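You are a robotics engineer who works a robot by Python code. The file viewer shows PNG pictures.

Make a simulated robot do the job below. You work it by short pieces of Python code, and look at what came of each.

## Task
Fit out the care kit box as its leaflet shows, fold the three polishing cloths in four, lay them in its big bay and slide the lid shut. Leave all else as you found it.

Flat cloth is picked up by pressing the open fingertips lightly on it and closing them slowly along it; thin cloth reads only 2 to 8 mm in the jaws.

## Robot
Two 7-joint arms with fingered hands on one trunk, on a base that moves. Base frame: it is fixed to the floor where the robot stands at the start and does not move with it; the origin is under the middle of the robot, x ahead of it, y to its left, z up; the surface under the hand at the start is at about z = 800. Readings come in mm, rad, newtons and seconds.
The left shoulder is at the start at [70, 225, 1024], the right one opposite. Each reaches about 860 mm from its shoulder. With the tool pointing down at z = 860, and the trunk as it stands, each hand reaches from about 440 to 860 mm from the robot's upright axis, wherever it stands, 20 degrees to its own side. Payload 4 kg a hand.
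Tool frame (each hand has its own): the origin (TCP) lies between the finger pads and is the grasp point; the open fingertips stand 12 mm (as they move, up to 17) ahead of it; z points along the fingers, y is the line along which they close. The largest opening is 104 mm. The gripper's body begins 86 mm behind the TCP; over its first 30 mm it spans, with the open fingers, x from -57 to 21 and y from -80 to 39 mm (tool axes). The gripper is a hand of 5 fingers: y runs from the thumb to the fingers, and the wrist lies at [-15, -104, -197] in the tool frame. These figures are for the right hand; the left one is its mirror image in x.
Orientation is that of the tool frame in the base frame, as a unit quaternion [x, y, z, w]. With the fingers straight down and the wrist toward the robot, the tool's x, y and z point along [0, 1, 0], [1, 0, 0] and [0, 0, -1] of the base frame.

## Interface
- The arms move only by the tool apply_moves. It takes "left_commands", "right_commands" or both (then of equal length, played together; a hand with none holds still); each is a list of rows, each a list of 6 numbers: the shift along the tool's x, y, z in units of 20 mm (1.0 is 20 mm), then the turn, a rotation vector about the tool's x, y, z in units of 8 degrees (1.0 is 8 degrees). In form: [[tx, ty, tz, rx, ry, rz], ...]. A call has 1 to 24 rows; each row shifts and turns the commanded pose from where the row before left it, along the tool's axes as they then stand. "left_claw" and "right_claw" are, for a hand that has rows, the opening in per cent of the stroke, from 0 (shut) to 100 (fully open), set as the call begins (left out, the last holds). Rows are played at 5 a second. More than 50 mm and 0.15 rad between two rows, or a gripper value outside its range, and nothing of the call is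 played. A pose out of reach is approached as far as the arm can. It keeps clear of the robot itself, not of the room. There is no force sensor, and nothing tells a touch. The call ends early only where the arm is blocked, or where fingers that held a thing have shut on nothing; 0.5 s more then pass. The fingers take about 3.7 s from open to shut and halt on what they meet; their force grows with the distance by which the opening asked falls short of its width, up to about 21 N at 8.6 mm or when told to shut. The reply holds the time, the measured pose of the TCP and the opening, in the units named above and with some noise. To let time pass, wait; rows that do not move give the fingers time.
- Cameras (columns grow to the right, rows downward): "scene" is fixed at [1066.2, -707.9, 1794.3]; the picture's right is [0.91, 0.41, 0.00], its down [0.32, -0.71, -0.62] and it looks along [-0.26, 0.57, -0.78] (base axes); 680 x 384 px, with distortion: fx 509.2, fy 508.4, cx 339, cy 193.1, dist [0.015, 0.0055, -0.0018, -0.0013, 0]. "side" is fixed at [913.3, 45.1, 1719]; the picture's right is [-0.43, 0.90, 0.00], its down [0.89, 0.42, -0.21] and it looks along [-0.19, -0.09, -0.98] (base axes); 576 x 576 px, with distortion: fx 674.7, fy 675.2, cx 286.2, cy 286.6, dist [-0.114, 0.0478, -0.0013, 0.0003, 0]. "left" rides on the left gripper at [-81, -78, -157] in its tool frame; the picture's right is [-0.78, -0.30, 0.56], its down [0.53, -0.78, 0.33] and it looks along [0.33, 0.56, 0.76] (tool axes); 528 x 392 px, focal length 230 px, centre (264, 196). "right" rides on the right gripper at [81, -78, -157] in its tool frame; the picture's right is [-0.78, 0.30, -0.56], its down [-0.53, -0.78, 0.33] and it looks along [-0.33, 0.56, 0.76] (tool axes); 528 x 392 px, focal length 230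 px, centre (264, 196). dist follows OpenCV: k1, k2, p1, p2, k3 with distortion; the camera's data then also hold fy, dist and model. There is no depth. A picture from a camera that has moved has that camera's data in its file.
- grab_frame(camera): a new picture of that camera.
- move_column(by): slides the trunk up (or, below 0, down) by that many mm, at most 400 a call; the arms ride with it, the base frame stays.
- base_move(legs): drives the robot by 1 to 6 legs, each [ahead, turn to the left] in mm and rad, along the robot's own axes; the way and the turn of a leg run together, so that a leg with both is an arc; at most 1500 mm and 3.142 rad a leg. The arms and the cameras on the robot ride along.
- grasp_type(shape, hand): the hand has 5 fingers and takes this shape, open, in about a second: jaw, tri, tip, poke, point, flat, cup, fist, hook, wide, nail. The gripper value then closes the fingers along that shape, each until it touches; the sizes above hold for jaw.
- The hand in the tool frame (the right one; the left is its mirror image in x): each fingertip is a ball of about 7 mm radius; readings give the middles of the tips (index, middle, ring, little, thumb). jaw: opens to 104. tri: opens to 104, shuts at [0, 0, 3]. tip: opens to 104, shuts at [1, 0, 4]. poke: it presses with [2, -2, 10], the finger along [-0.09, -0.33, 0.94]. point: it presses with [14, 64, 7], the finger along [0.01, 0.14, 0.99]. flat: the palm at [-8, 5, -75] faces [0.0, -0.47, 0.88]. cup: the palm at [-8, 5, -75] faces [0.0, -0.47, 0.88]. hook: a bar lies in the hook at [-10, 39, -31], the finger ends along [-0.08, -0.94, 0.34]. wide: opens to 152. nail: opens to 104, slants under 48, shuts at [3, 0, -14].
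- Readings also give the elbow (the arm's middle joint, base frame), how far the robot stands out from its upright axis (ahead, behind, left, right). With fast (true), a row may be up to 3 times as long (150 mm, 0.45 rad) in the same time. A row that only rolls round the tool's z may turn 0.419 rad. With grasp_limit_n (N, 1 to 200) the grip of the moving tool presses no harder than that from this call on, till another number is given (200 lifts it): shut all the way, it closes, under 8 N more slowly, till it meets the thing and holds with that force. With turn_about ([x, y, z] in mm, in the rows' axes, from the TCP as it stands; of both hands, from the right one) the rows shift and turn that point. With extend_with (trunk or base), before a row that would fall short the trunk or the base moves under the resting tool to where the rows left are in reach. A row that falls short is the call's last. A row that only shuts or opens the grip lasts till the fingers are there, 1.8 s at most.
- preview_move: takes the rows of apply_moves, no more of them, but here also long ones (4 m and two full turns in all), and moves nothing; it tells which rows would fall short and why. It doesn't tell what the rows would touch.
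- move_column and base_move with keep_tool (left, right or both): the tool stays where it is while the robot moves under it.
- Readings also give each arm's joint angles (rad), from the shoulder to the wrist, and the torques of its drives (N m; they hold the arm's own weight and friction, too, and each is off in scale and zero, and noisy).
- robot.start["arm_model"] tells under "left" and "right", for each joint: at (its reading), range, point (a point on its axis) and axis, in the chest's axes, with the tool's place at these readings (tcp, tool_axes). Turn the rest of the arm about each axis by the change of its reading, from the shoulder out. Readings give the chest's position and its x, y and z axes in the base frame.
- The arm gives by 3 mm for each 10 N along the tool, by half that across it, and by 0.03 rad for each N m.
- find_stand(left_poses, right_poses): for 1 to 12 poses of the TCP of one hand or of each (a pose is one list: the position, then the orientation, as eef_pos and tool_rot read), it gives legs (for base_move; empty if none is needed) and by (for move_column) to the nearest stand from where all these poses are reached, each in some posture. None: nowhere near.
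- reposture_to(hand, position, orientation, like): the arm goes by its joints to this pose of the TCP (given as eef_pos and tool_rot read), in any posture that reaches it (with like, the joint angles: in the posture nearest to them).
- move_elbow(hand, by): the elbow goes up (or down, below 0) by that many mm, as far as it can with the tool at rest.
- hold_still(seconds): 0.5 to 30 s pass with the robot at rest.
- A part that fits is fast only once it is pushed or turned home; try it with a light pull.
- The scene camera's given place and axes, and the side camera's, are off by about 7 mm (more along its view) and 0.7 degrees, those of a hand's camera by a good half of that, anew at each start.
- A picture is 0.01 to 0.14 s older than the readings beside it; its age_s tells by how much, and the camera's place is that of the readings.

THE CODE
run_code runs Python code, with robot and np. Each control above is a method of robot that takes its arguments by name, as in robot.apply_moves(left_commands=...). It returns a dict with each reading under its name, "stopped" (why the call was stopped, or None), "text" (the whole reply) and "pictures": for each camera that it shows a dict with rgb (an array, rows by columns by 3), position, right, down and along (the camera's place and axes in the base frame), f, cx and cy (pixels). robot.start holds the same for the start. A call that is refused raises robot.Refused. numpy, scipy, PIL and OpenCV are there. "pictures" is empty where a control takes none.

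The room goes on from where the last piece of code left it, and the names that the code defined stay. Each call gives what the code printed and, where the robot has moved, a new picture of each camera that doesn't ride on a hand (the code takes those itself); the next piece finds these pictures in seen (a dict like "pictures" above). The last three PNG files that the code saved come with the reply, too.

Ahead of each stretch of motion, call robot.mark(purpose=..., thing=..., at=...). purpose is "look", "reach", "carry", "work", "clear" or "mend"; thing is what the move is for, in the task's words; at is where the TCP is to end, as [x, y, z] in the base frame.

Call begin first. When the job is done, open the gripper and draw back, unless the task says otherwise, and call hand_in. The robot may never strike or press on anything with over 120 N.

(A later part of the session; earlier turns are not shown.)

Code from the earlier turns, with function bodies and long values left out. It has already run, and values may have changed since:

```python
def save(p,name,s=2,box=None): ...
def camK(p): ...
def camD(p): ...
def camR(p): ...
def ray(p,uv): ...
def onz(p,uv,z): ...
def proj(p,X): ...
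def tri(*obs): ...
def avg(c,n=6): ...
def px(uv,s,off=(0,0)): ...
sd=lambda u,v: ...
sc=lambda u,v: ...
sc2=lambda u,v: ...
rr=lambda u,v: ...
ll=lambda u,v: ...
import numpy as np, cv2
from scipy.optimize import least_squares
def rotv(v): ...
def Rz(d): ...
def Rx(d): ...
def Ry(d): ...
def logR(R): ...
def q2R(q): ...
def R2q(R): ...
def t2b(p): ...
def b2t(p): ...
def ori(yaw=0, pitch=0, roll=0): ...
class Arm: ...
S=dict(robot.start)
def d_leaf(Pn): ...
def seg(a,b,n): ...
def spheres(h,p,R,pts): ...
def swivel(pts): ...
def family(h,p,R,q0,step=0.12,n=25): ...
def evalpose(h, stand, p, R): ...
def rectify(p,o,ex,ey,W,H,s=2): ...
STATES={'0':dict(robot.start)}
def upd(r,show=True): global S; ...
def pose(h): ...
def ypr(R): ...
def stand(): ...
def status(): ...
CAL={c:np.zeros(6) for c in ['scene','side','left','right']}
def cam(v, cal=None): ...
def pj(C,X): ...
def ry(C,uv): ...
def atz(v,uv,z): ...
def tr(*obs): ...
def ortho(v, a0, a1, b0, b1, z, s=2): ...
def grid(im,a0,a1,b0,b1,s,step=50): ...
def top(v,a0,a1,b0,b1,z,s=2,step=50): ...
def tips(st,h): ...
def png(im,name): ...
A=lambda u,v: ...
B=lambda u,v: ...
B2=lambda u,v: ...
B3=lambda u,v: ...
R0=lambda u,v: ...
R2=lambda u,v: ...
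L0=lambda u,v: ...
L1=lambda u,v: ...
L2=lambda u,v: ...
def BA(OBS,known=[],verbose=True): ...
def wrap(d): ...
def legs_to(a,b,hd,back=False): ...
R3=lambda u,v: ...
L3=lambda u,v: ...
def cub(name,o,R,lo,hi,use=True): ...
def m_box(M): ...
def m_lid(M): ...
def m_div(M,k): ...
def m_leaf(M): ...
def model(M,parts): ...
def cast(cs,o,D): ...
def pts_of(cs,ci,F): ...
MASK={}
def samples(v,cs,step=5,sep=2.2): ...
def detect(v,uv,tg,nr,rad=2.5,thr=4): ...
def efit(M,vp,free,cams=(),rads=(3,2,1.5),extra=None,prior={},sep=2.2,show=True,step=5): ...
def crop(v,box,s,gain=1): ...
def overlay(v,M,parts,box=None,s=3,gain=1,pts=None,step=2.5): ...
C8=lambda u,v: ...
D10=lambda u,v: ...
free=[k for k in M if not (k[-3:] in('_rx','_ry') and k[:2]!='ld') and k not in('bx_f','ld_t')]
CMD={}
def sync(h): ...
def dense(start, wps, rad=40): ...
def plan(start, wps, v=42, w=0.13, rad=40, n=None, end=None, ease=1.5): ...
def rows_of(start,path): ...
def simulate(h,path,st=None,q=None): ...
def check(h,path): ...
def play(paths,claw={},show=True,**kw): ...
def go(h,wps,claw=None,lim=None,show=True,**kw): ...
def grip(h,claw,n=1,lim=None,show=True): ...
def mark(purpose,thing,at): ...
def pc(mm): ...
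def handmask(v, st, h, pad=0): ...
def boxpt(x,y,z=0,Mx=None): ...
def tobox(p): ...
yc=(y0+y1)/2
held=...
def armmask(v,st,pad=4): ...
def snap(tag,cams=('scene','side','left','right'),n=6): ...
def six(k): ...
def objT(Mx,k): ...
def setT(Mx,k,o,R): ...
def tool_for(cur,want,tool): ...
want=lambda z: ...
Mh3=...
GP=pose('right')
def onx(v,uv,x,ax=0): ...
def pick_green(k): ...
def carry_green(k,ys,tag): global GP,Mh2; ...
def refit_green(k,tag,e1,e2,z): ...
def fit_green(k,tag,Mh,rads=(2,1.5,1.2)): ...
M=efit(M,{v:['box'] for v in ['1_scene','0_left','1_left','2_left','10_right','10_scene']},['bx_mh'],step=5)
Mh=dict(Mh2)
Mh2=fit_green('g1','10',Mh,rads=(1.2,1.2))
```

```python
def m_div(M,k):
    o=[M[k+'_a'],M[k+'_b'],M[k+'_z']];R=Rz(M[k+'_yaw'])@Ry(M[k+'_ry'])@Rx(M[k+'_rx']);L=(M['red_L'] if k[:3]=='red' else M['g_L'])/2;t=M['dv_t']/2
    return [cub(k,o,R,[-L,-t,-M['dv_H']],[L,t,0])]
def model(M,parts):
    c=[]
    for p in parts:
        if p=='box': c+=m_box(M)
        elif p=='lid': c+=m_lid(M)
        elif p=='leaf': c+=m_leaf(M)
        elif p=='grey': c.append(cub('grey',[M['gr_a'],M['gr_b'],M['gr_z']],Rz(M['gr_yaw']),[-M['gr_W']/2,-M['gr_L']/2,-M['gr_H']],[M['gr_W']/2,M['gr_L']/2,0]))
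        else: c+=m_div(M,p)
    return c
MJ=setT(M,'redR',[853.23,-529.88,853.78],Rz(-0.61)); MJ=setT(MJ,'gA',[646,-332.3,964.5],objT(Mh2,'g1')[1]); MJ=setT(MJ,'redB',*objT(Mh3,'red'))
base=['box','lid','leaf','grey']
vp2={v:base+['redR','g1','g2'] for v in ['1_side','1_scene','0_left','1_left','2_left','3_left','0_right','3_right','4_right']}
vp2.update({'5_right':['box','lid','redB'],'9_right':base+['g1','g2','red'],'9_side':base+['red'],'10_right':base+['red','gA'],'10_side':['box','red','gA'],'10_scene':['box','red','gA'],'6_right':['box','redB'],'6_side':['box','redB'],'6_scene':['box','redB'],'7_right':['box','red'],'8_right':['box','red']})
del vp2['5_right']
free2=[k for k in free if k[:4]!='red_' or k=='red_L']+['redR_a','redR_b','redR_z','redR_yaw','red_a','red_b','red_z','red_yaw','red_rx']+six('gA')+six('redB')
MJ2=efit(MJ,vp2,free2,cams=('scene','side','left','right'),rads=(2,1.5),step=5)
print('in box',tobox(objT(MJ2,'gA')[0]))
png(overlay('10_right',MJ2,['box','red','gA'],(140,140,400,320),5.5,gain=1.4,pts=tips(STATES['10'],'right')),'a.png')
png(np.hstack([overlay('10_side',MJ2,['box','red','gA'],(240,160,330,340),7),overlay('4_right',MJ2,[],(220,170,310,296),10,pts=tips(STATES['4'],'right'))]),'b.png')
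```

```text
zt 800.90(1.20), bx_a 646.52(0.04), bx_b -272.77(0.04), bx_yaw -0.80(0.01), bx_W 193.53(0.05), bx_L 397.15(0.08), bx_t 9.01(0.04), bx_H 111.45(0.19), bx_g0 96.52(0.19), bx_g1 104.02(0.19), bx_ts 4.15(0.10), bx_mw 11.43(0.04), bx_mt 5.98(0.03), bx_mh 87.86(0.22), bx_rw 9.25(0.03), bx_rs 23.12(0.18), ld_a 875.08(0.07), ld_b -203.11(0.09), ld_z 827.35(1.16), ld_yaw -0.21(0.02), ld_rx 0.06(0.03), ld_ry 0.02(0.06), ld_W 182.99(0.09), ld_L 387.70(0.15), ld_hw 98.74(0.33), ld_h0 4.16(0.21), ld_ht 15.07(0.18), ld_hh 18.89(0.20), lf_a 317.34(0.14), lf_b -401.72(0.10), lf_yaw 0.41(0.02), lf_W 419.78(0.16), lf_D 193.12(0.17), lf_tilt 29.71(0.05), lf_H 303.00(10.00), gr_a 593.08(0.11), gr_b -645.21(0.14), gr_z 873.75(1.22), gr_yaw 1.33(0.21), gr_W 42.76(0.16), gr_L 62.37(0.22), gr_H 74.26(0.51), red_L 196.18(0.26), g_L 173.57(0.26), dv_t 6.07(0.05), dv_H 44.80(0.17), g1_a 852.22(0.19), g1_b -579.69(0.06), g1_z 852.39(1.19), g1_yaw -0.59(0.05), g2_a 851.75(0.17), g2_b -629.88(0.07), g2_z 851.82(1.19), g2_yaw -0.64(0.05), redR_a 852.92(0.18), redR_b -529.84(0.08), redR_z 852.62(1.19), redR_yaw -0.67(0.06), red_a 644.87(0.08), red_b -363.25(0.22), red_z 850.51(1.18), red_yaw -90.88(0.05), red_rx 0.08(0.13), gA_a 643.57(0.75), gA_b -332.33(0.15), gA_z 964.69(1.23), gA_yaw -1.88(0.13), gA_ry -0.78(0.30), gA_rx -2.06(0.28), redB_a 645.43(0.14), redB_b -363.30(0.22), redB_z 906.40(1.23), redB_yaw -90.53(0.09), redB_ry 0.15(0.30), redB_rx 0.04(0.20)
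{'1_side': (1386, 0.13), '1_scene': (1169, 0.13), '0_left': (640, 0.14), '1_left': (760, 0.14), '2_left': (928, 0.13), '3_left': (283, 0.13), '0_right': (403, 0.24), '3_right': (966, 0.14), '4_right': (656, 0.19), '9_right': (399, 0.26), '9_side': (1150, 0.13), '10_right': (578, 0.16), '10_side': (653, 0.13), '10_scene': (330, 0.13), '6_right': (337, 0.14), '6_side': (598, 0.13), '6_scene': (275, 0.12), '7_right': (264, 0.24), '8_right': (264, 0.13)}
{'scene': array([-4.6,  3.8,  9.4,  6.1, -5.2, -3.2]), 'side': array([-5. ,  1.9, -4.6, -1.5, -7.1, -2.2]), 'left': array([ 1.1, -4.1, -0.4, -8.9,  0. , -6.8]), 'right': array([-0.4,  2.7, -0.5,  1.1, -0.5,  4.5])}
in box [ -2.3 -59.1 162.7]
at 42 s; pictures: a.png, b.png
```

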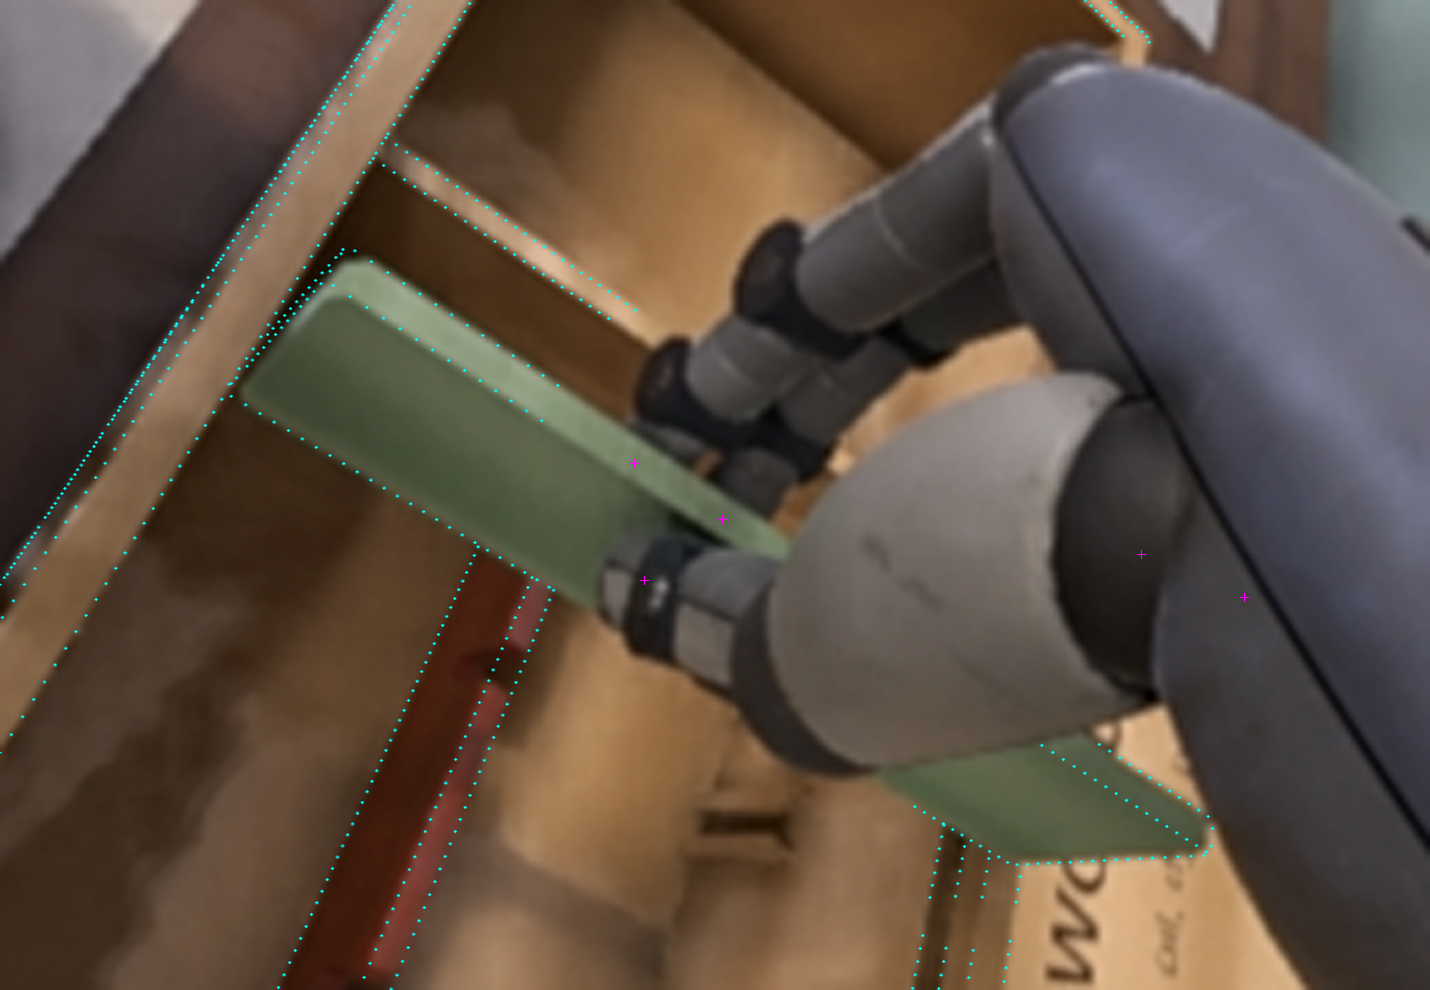

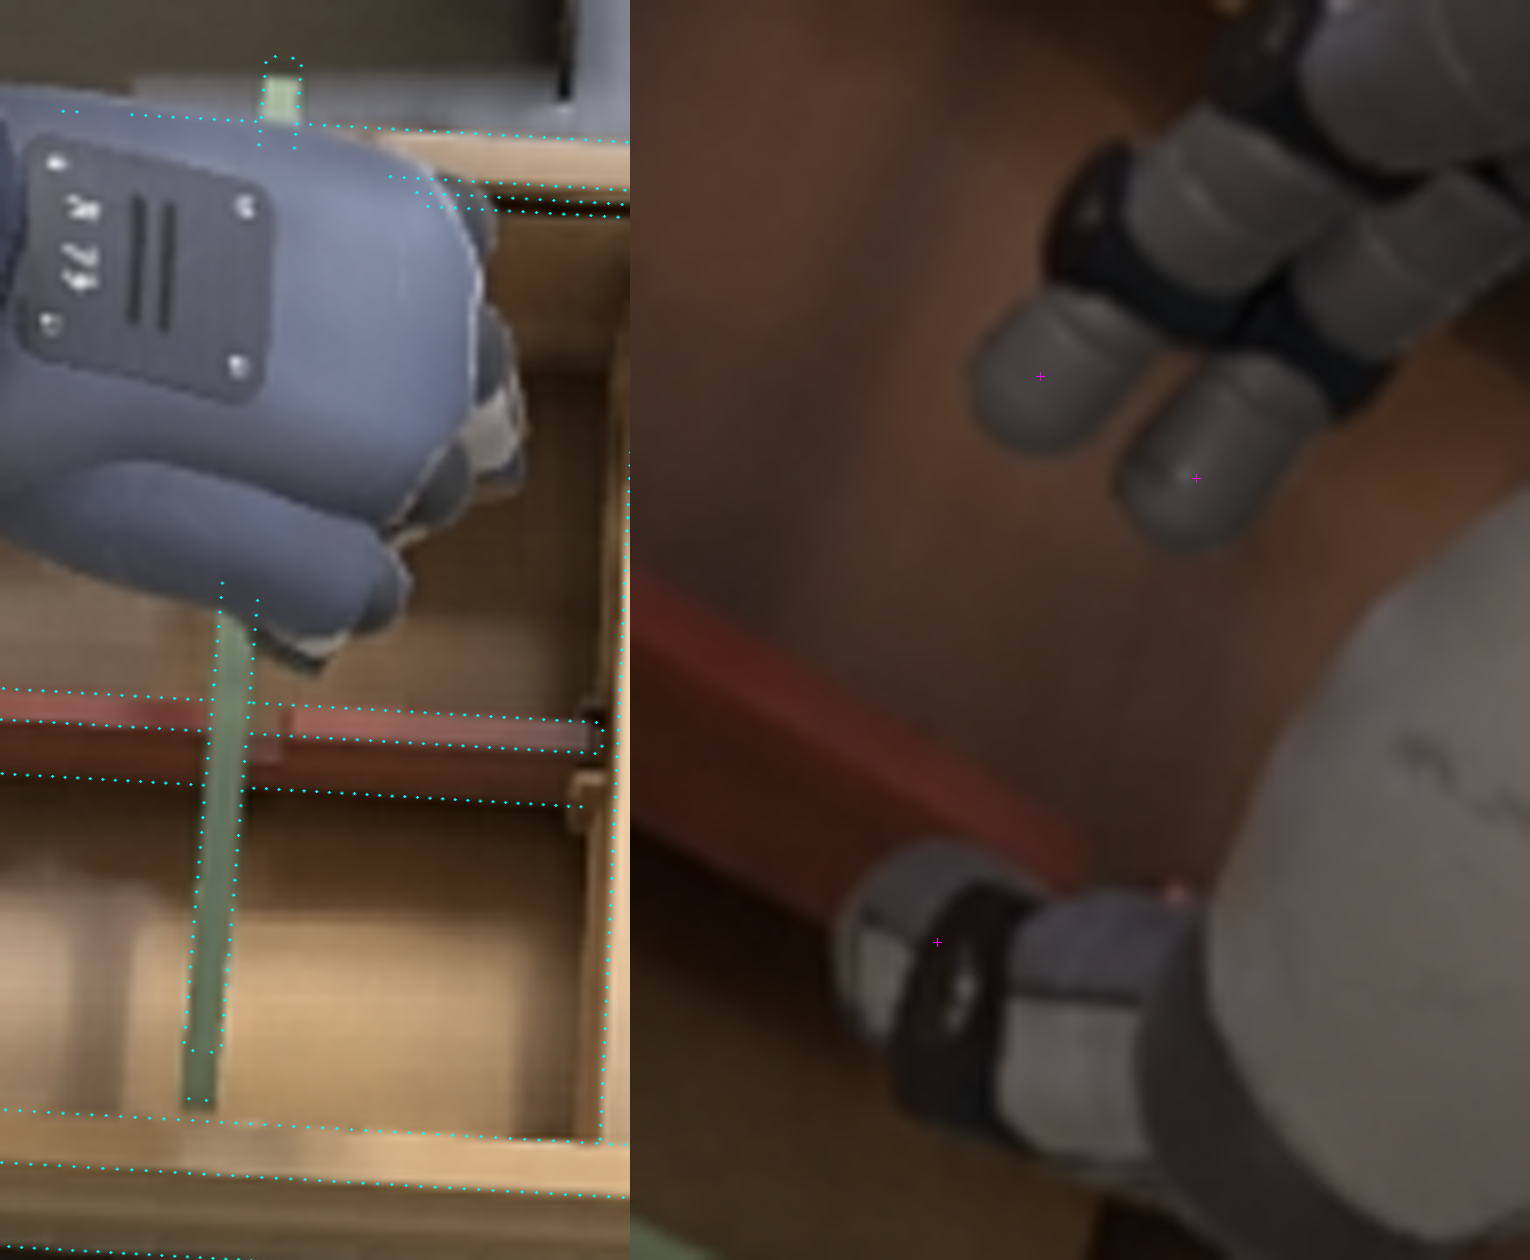

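```python
for k in M:
    if k in MJ2 and not k.startswith('g1_'): M[k]=MJ2[k]
M=efit(M,{v:['box','red'] for v in['9_side','10_side','10_scene','10_right']},['bx_a','bx_b','bx_yaw'],rads=(1.5,))
y0=-M['bx_L']/2+M['bx_t']; y1=M['bx_mw']-M['bx_mt']/2; yc=(y0+y1)/2; print(y0,y1,yc, boxpt(0,yc+33.9))
Mh2=setT(M,'g1',[645.2,-332.3,964.5],Rz(-1.88)@Ry(-0.4)@Rx(-2.06))
def lower_green(k,ys,Mh2,tag):
    global GP
    cur=objT(Mh2,k); T0=CMD['right']; want=lambda z:(np.r_[boxpt(0,ys)[:2],z],Rz(M['bx_yaw']))
    w1=tool_for(cur,want(960),T0); w2=tool_for(cur,want(902),T0); print(w2[0],ypr(w2[1]))
    GP=pose('right'); mark('carry','green divider',w2[0])
    path=[w1]+plan(w1,[w2],v=11)
    play({'right':path}); print(S['right_fingertips'])
    snap(tag); armmask(tag+'_side',S,pad=-3); armmask(tag+'_scene',S,pad=0); MASK[tag+'_right'][275:305,305:362]=False
    Mh=held(k,GP,Mh2)
    Mh3=efit(Mh,{tag+'_'+c:['box','red',k] for c in['scene','side','right']},six(k)[1:4]+[k+'_rx','bx_a','bx_b','bx_yaw'],rads=(2,1.5),step=2.5)
    print([round(float(Mh[x]),2) for x in six(k)]); print('in box',tobox(objT(Mh3,k)[0]),'want',ys)
    png(overlay(tag+'_right',Mh3,['box','red',k],(140,140,400,330),5.5,gain=1.5),'a.png')
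    png(overlay(tag+'_side',Mh3,['box','red',k],(160,160,340,340),7),'b.png')
    return Mh3
Mh3=lower_green('g1',yc+33.9,Mh2,'11')
```

```text
bx_a 646.53(0.02), bx_b -272.82(0.03), bx_yaw -0.79(0.01)
{'9_side': (675, 0.12), '10_side': (622, 0.12), '10_scene': (316, 0.12), '10_right': (496, 0.23)}
-189.55970161000235 8.443834486124672 -90.55793356193884 [ 645.7 -329.5  800.9]
[ 622.3 -326.8  890.7] [90.3  2.1  0.4]
t 43.7 stand [ 140.7 -377.3   27.4 1291.3]
  right [ 622.6 -324.9  905.9] [90.6  2.7 -0.9] err [ 0.3  1.9 15.2] [ 0.7 -1.3  0.3] w 1.0 elb [ 584.9 -715.7 1226. ] q [1.22, 1.06, -1.78, 1.93, 1.37, -0.48, -0.26]
[[9.4, 5.4, 4.0], [-7.8, 5.1, 3.3], [-25.4, -4.4, -67.0], [-37.2, -5.1, -70.8], [-0.1, -9.0, 2.9]]
g1_b -325.57(0.21), g1_z 918.24(0.62), g1_yaw -0.97(0.19), g1_rx -6.15(0.85), bx_a 646.73(0.02), bx_b -272.82(0.03), bx_yaw -0.77(0.01)
{'11_scene': (622, 0.13), '11_side': (1274, 0.13), '11_right': (905, 0.25)}
[646.83, -326.45, 917.32, -0.88, -1.49, 0.78]
in box [  1.  -52.7 117.3] want -56.65793356193884
at 44 s; pictures: scene, side, a.png, b.png
```

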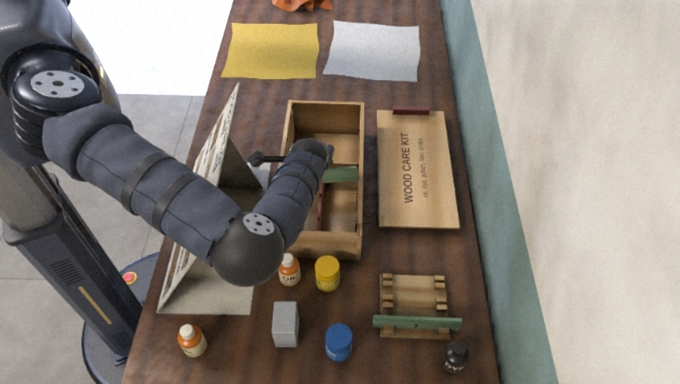

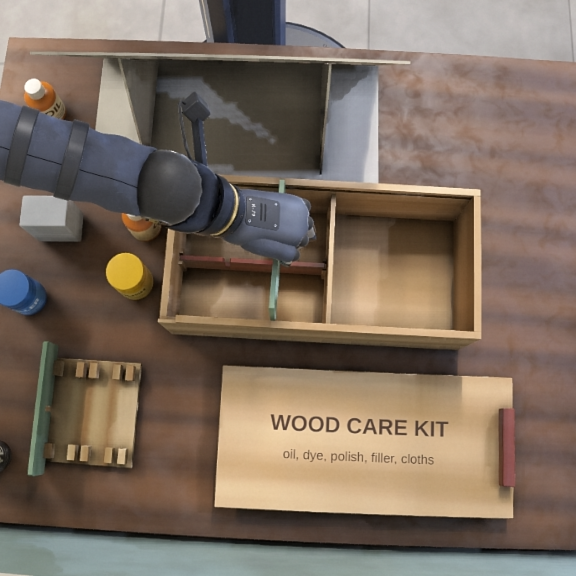

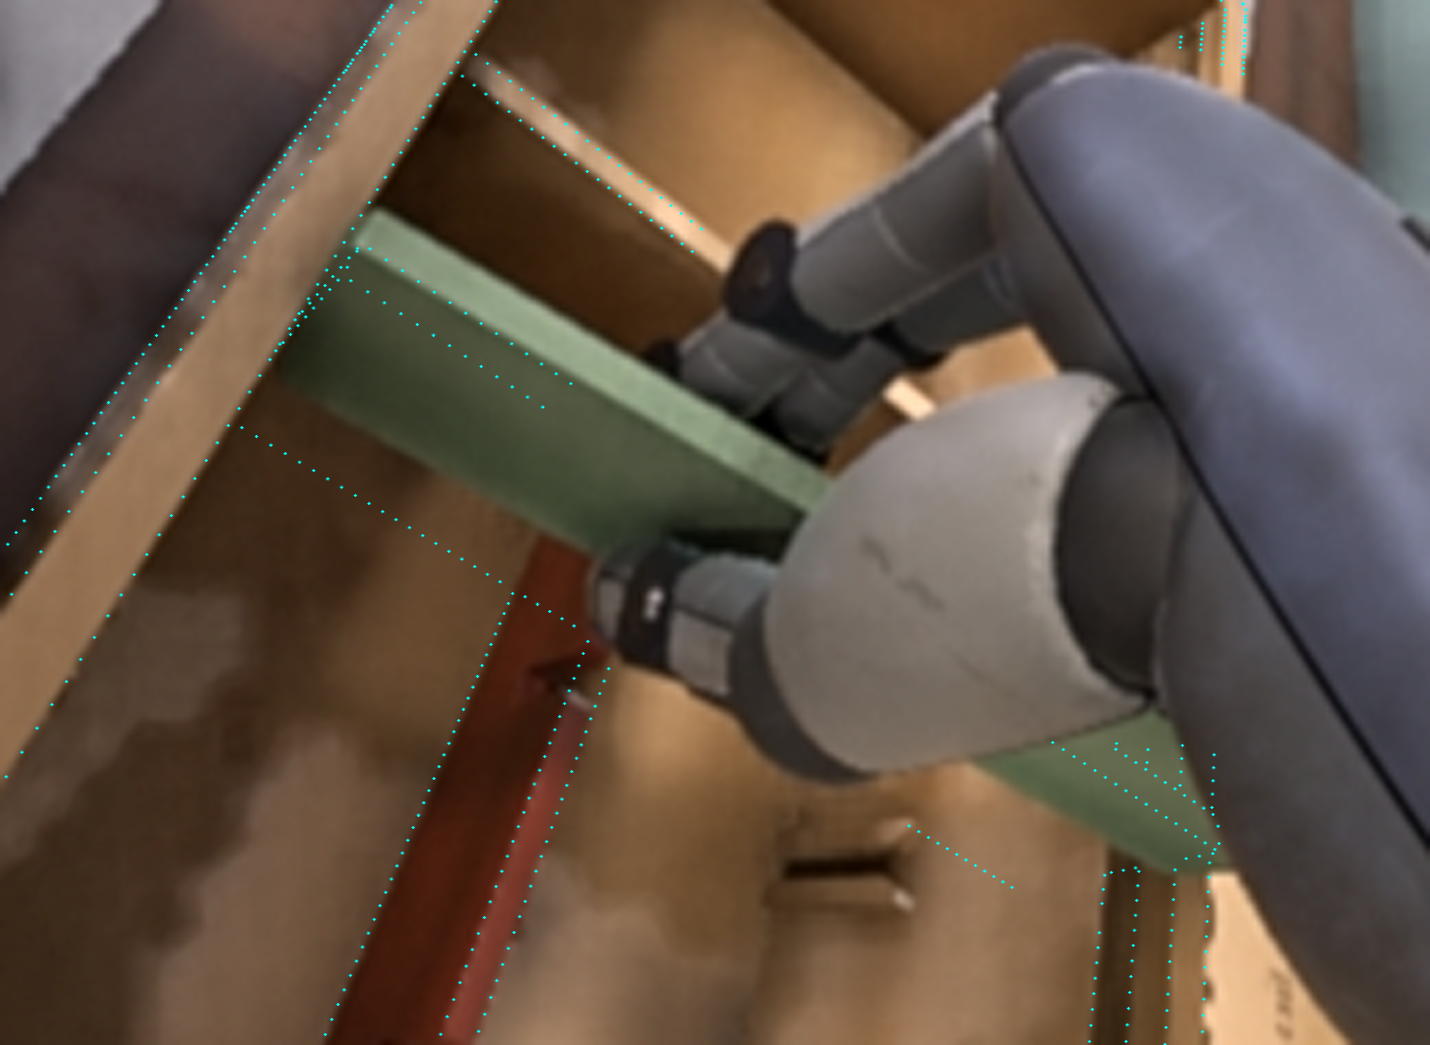

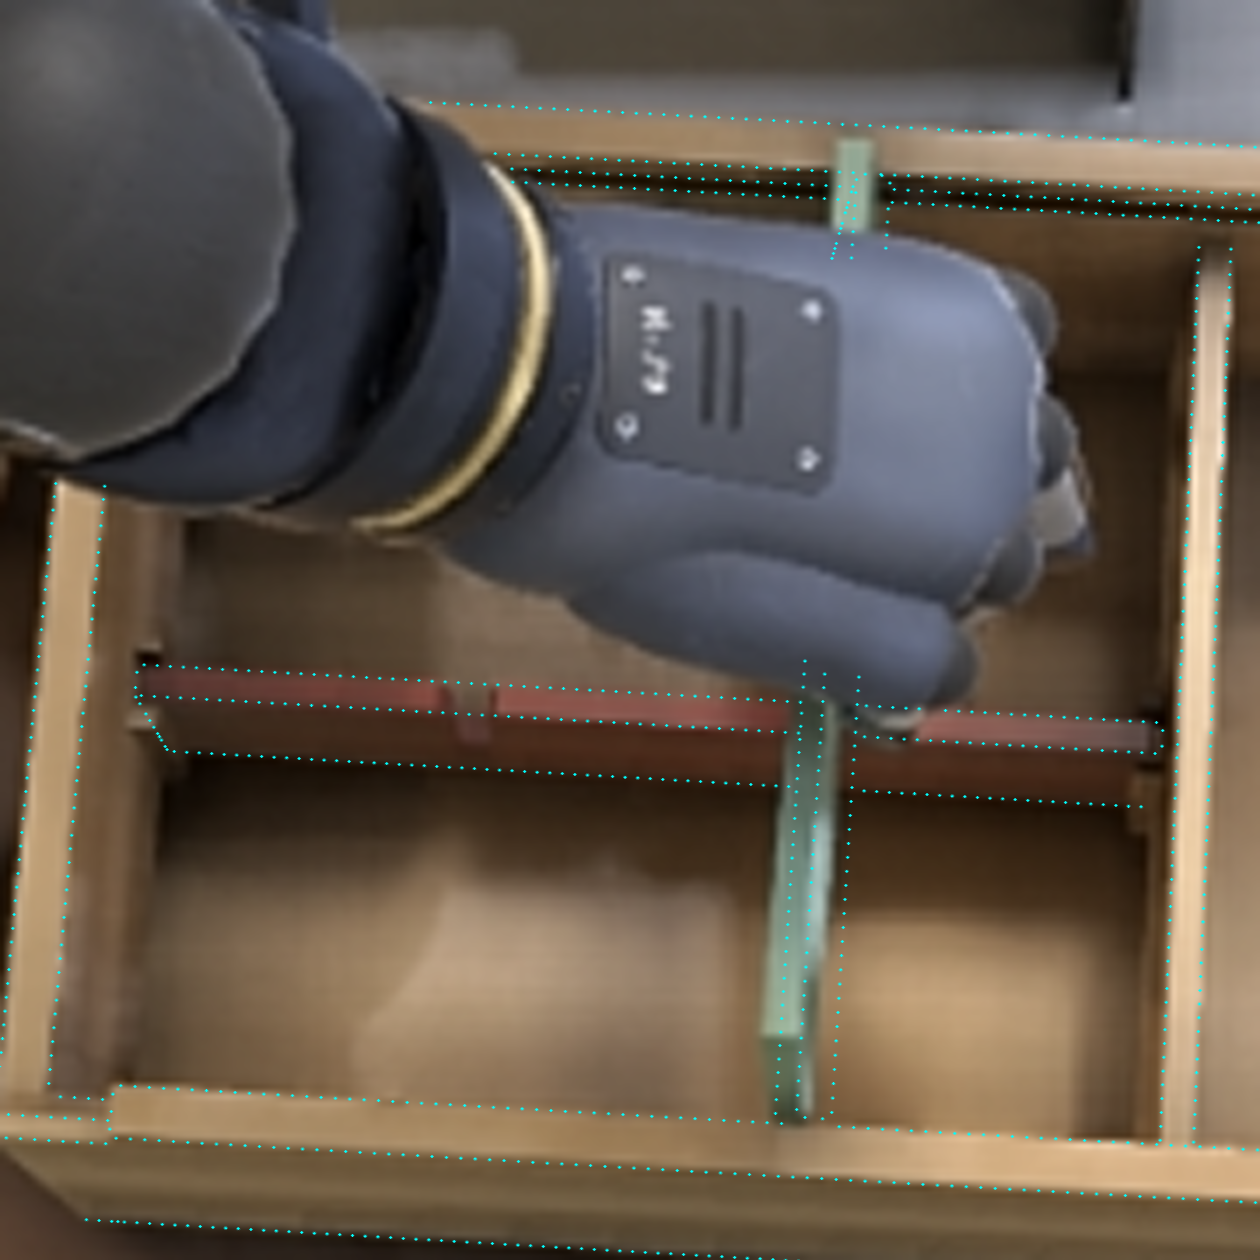

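```python
n_=tr(('11_side',px((855,140),7,(160,160))),('11_right',px((366,224),5.5,(140,140)))); f_=tr(('11_side',px((792,1120),7,(160,160))),('11_right',px((1172,868),5.5,(140,140))))
print(n_,f_)
p,R=CMD['right']; up=np.r_[p[:2],952]
mark('mend','green divider',up)
go('right',[(up,R)],v=16)
print(S['right_fingertips'])
snap('12')
png(overlay('12_right',M,['box','red'],(140,110,420,330),5,gain=1.4),'a.png')
png(overlay('12_side',M,['box','red'],(160,160,340,340),7),'b.png')
png(overlay('12_scene',M,['box','red'],(270,130,380,240),9),'c.png')
```

```text
(array([ 558.1, -327.2,  928.5]), [0.4, 0.4]) (array([ 733.1, -331.7,  911.9]), [0.9, 0.9])
t 45.2 stand [ 144.2 -376.8   27.4 1290.5]
  right [ 622.3 -327.8  953.1] [90.4  2.1  0.2] err [ 0.  -1.1  1.1] [ 0.1 -0.2  0. ] w 0.3 elb [ 582.1 -727.6 1248. ] q [1.33, 1.11, -1.76, 2.02, 1.45, -0.58, -0.24]
[[9.2, 5.9, 3.8], [-7.0, 6.2, 3.3], [-25.6, -4.3, -65.0], [-37.3, -5.0, -70.4], [-0.1, -9.0, 2.9]]
at 45 s; pictures: scene, side, a.png, b.png, c.png
```

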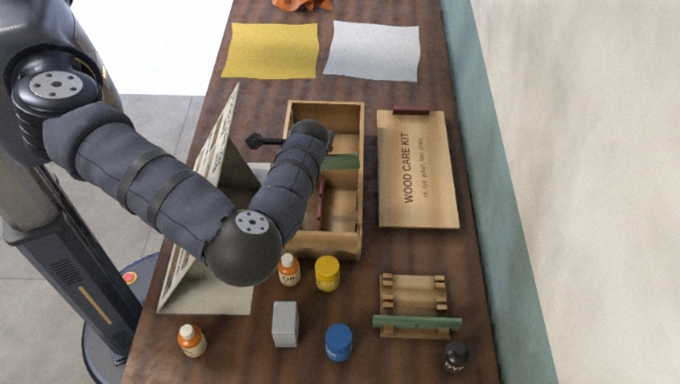

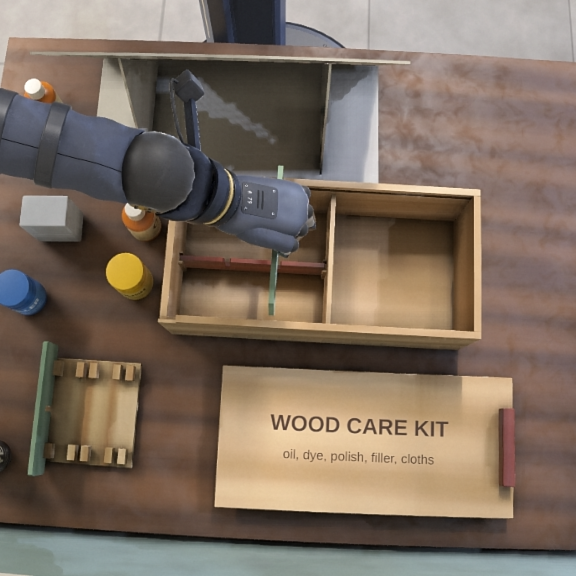

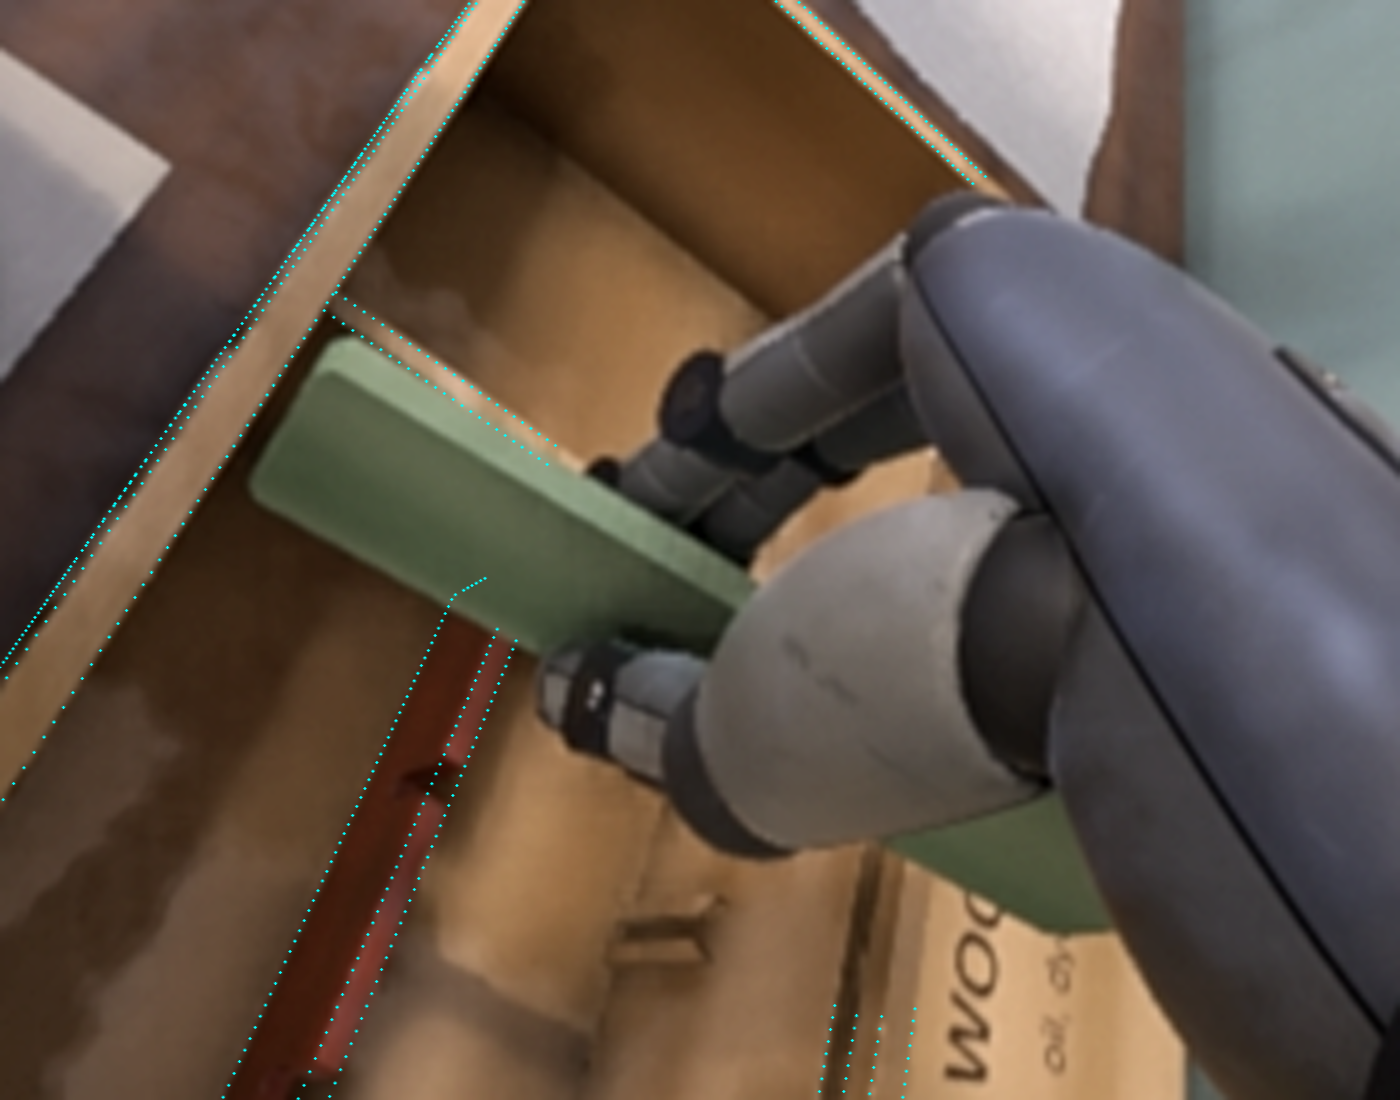

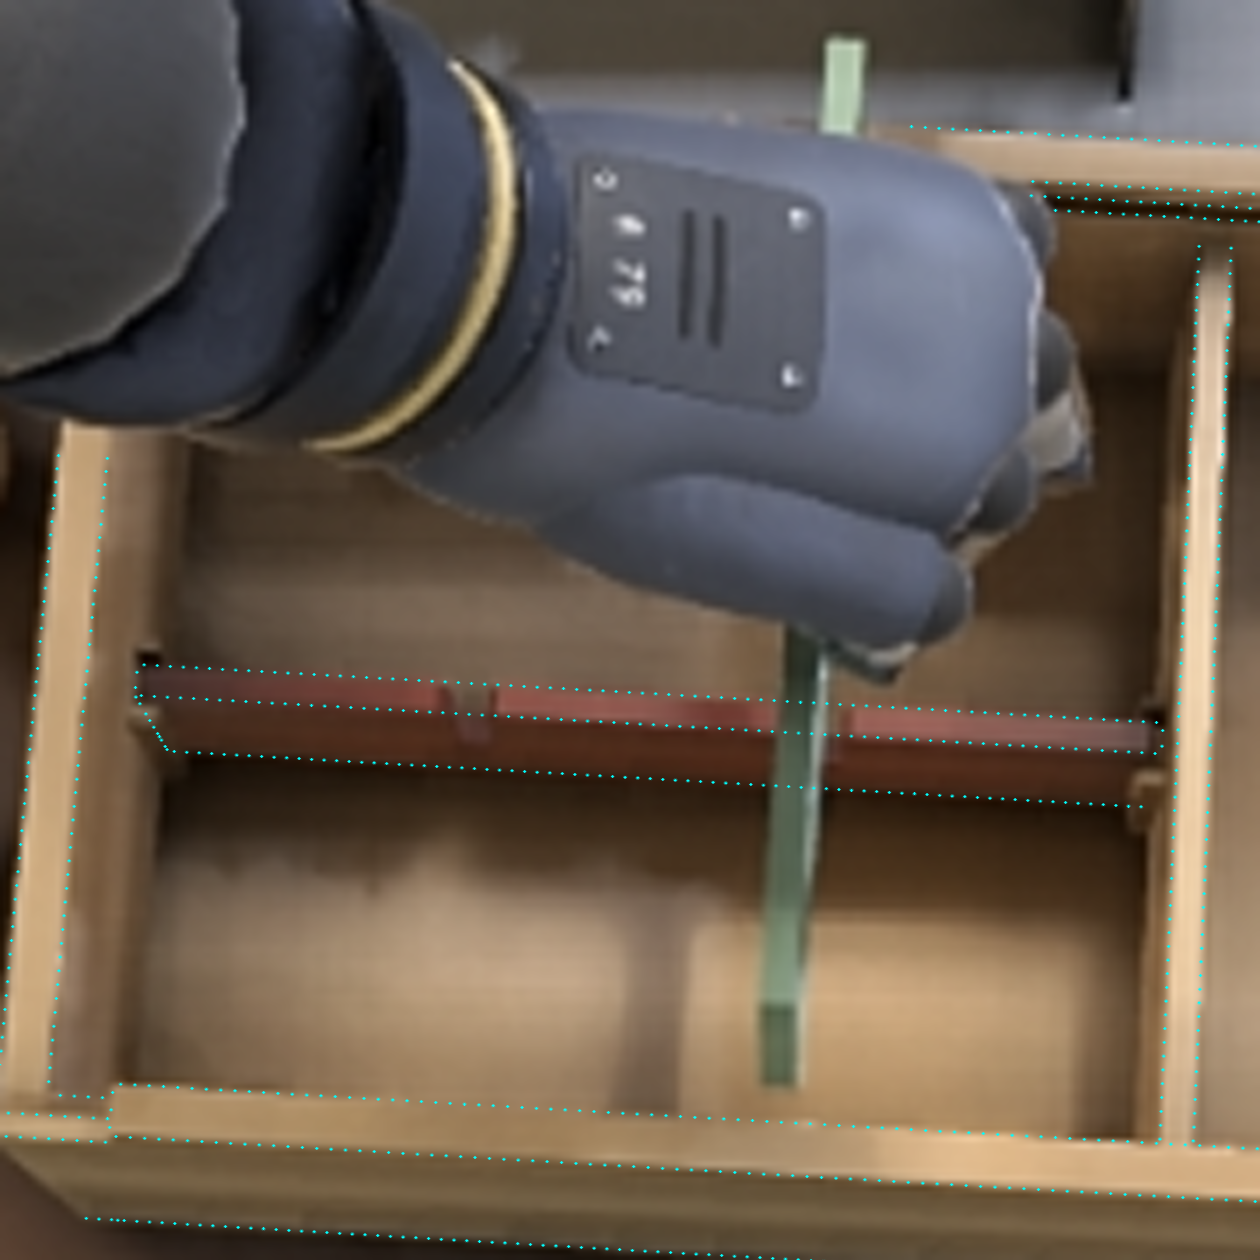

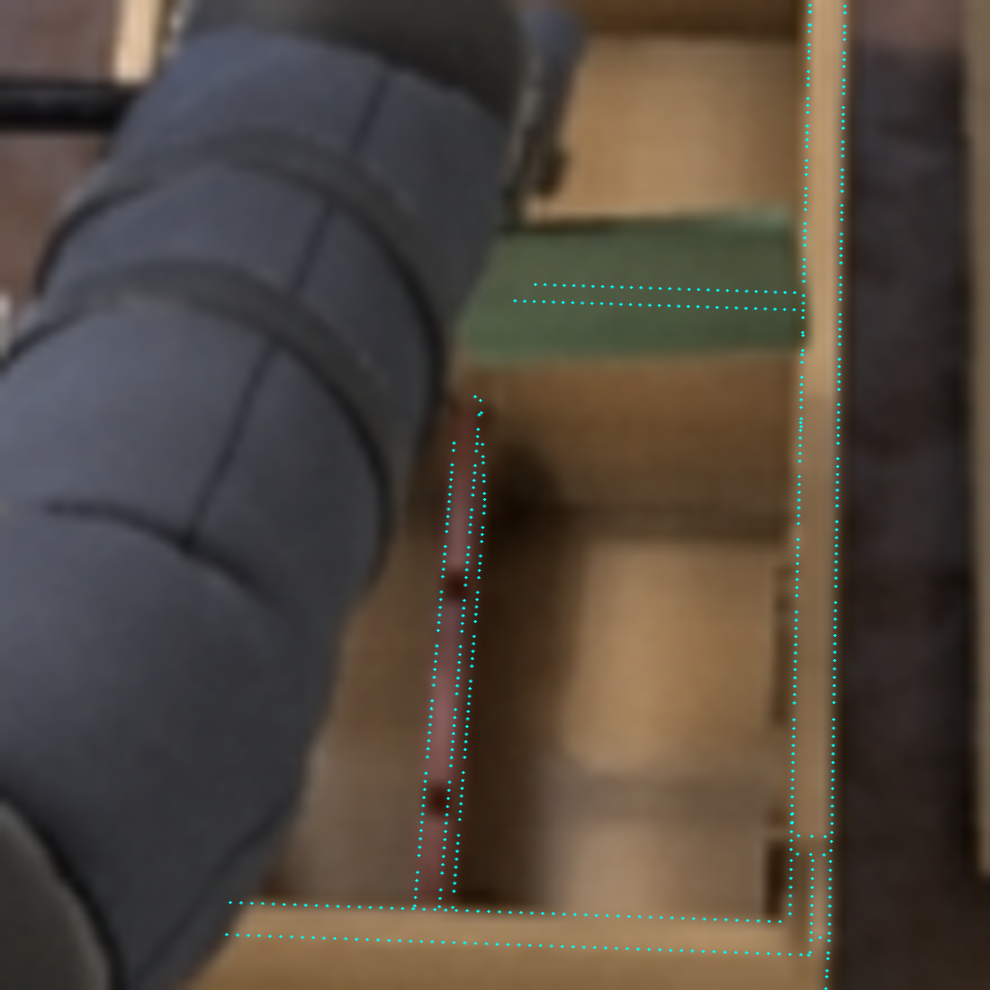

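```python
def fit_ends(k,tag,Mh,obs,rads=(3,2,1.5)):
    # obs: (view, uv, local point in units of (L/2, t/2, H))
    def extra(Mx,cal):
        o,R=objT(Mx,k); return np.concatenate([(pj(cam(v,cal),o+R@(np.array(l)*[Mx['g_L']/2,Mx['dv_t']/2,Mx['dv_H']]))[0]-uv)/0.06 for v,uv,l in obs])
    s=least_squares(lambda x:np.r_[extra({**Mh,**dict(zip(six(k),x))},CAL),(x-[Mh[n] for n in six(k)])/3],[Mh[n] for n in six(k)]); Mh={**Mh,**dict(zip(six(k),s.x))}
    armmask(tag+'_side',STATES[tag],pad=-1); armmask(tag+'_scene',STATES[tag],pad=0); MASK[tag+'_right'][282:303,318:340]=False
    Mf=efit(Mh,{tag+'_'+c:['box','red',k] for c in['scene','side','right']},six(k),rads=rads,step=2.5,extra=extra)
    print('ends px',extra(Mf,CAL)*0.06,'in box',tobox(objT(Mf,k)[0]))
    png(overlay(tag+'_right',Mf,['box','red',k],(140,110,420,330),5,gain=1.4),'a.png')
    png(np.hstack([overlay(tag+'_side',Mf,['box','red',k],(190,160,310,340),7),overlay(tag+'_scene',Mf,['box','red',k],(300,120,380,246),10)]),'b.png')
    return Mf
s7=lambda u,v:px((u,v),7,(160,160))
Mh=setT(M,'g1',[642,-330,987],Rz(-1)@Ry(-8))
Mh2=fit_ends('g1','12',Mh,[('12_side',s7(847,39),(-1,0,0)),('12_side',s7(779,1003),(1,0,0)),('12_side',s7(779,1087),(1,0,-1)),('12_scene',px((793,212),9,(270,130)),(1,0,0)),('12_right',px((338,353),5,(140,110)),(-1,0,0))])
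```

```text
g1_a 642.68(0.08), g1_b -330.54(0.06), g1_z 987.64(0.17), g1_yaw -1.09(0.04), g1_ry -6.96(0.12), g1_rx -0.07(0.14)
{'12_scene': (579, 0.12), '12_side': (1280, 0.12), '12_right': (786, 0.19)}
ends px [-0.  -2.  -0.2  0.5  0.   0.1  0.  -0.1 -2.2 -1.7] in box [ -3.  -57.8 186.7]
at 45 s; pictures: a.png, b.png
```

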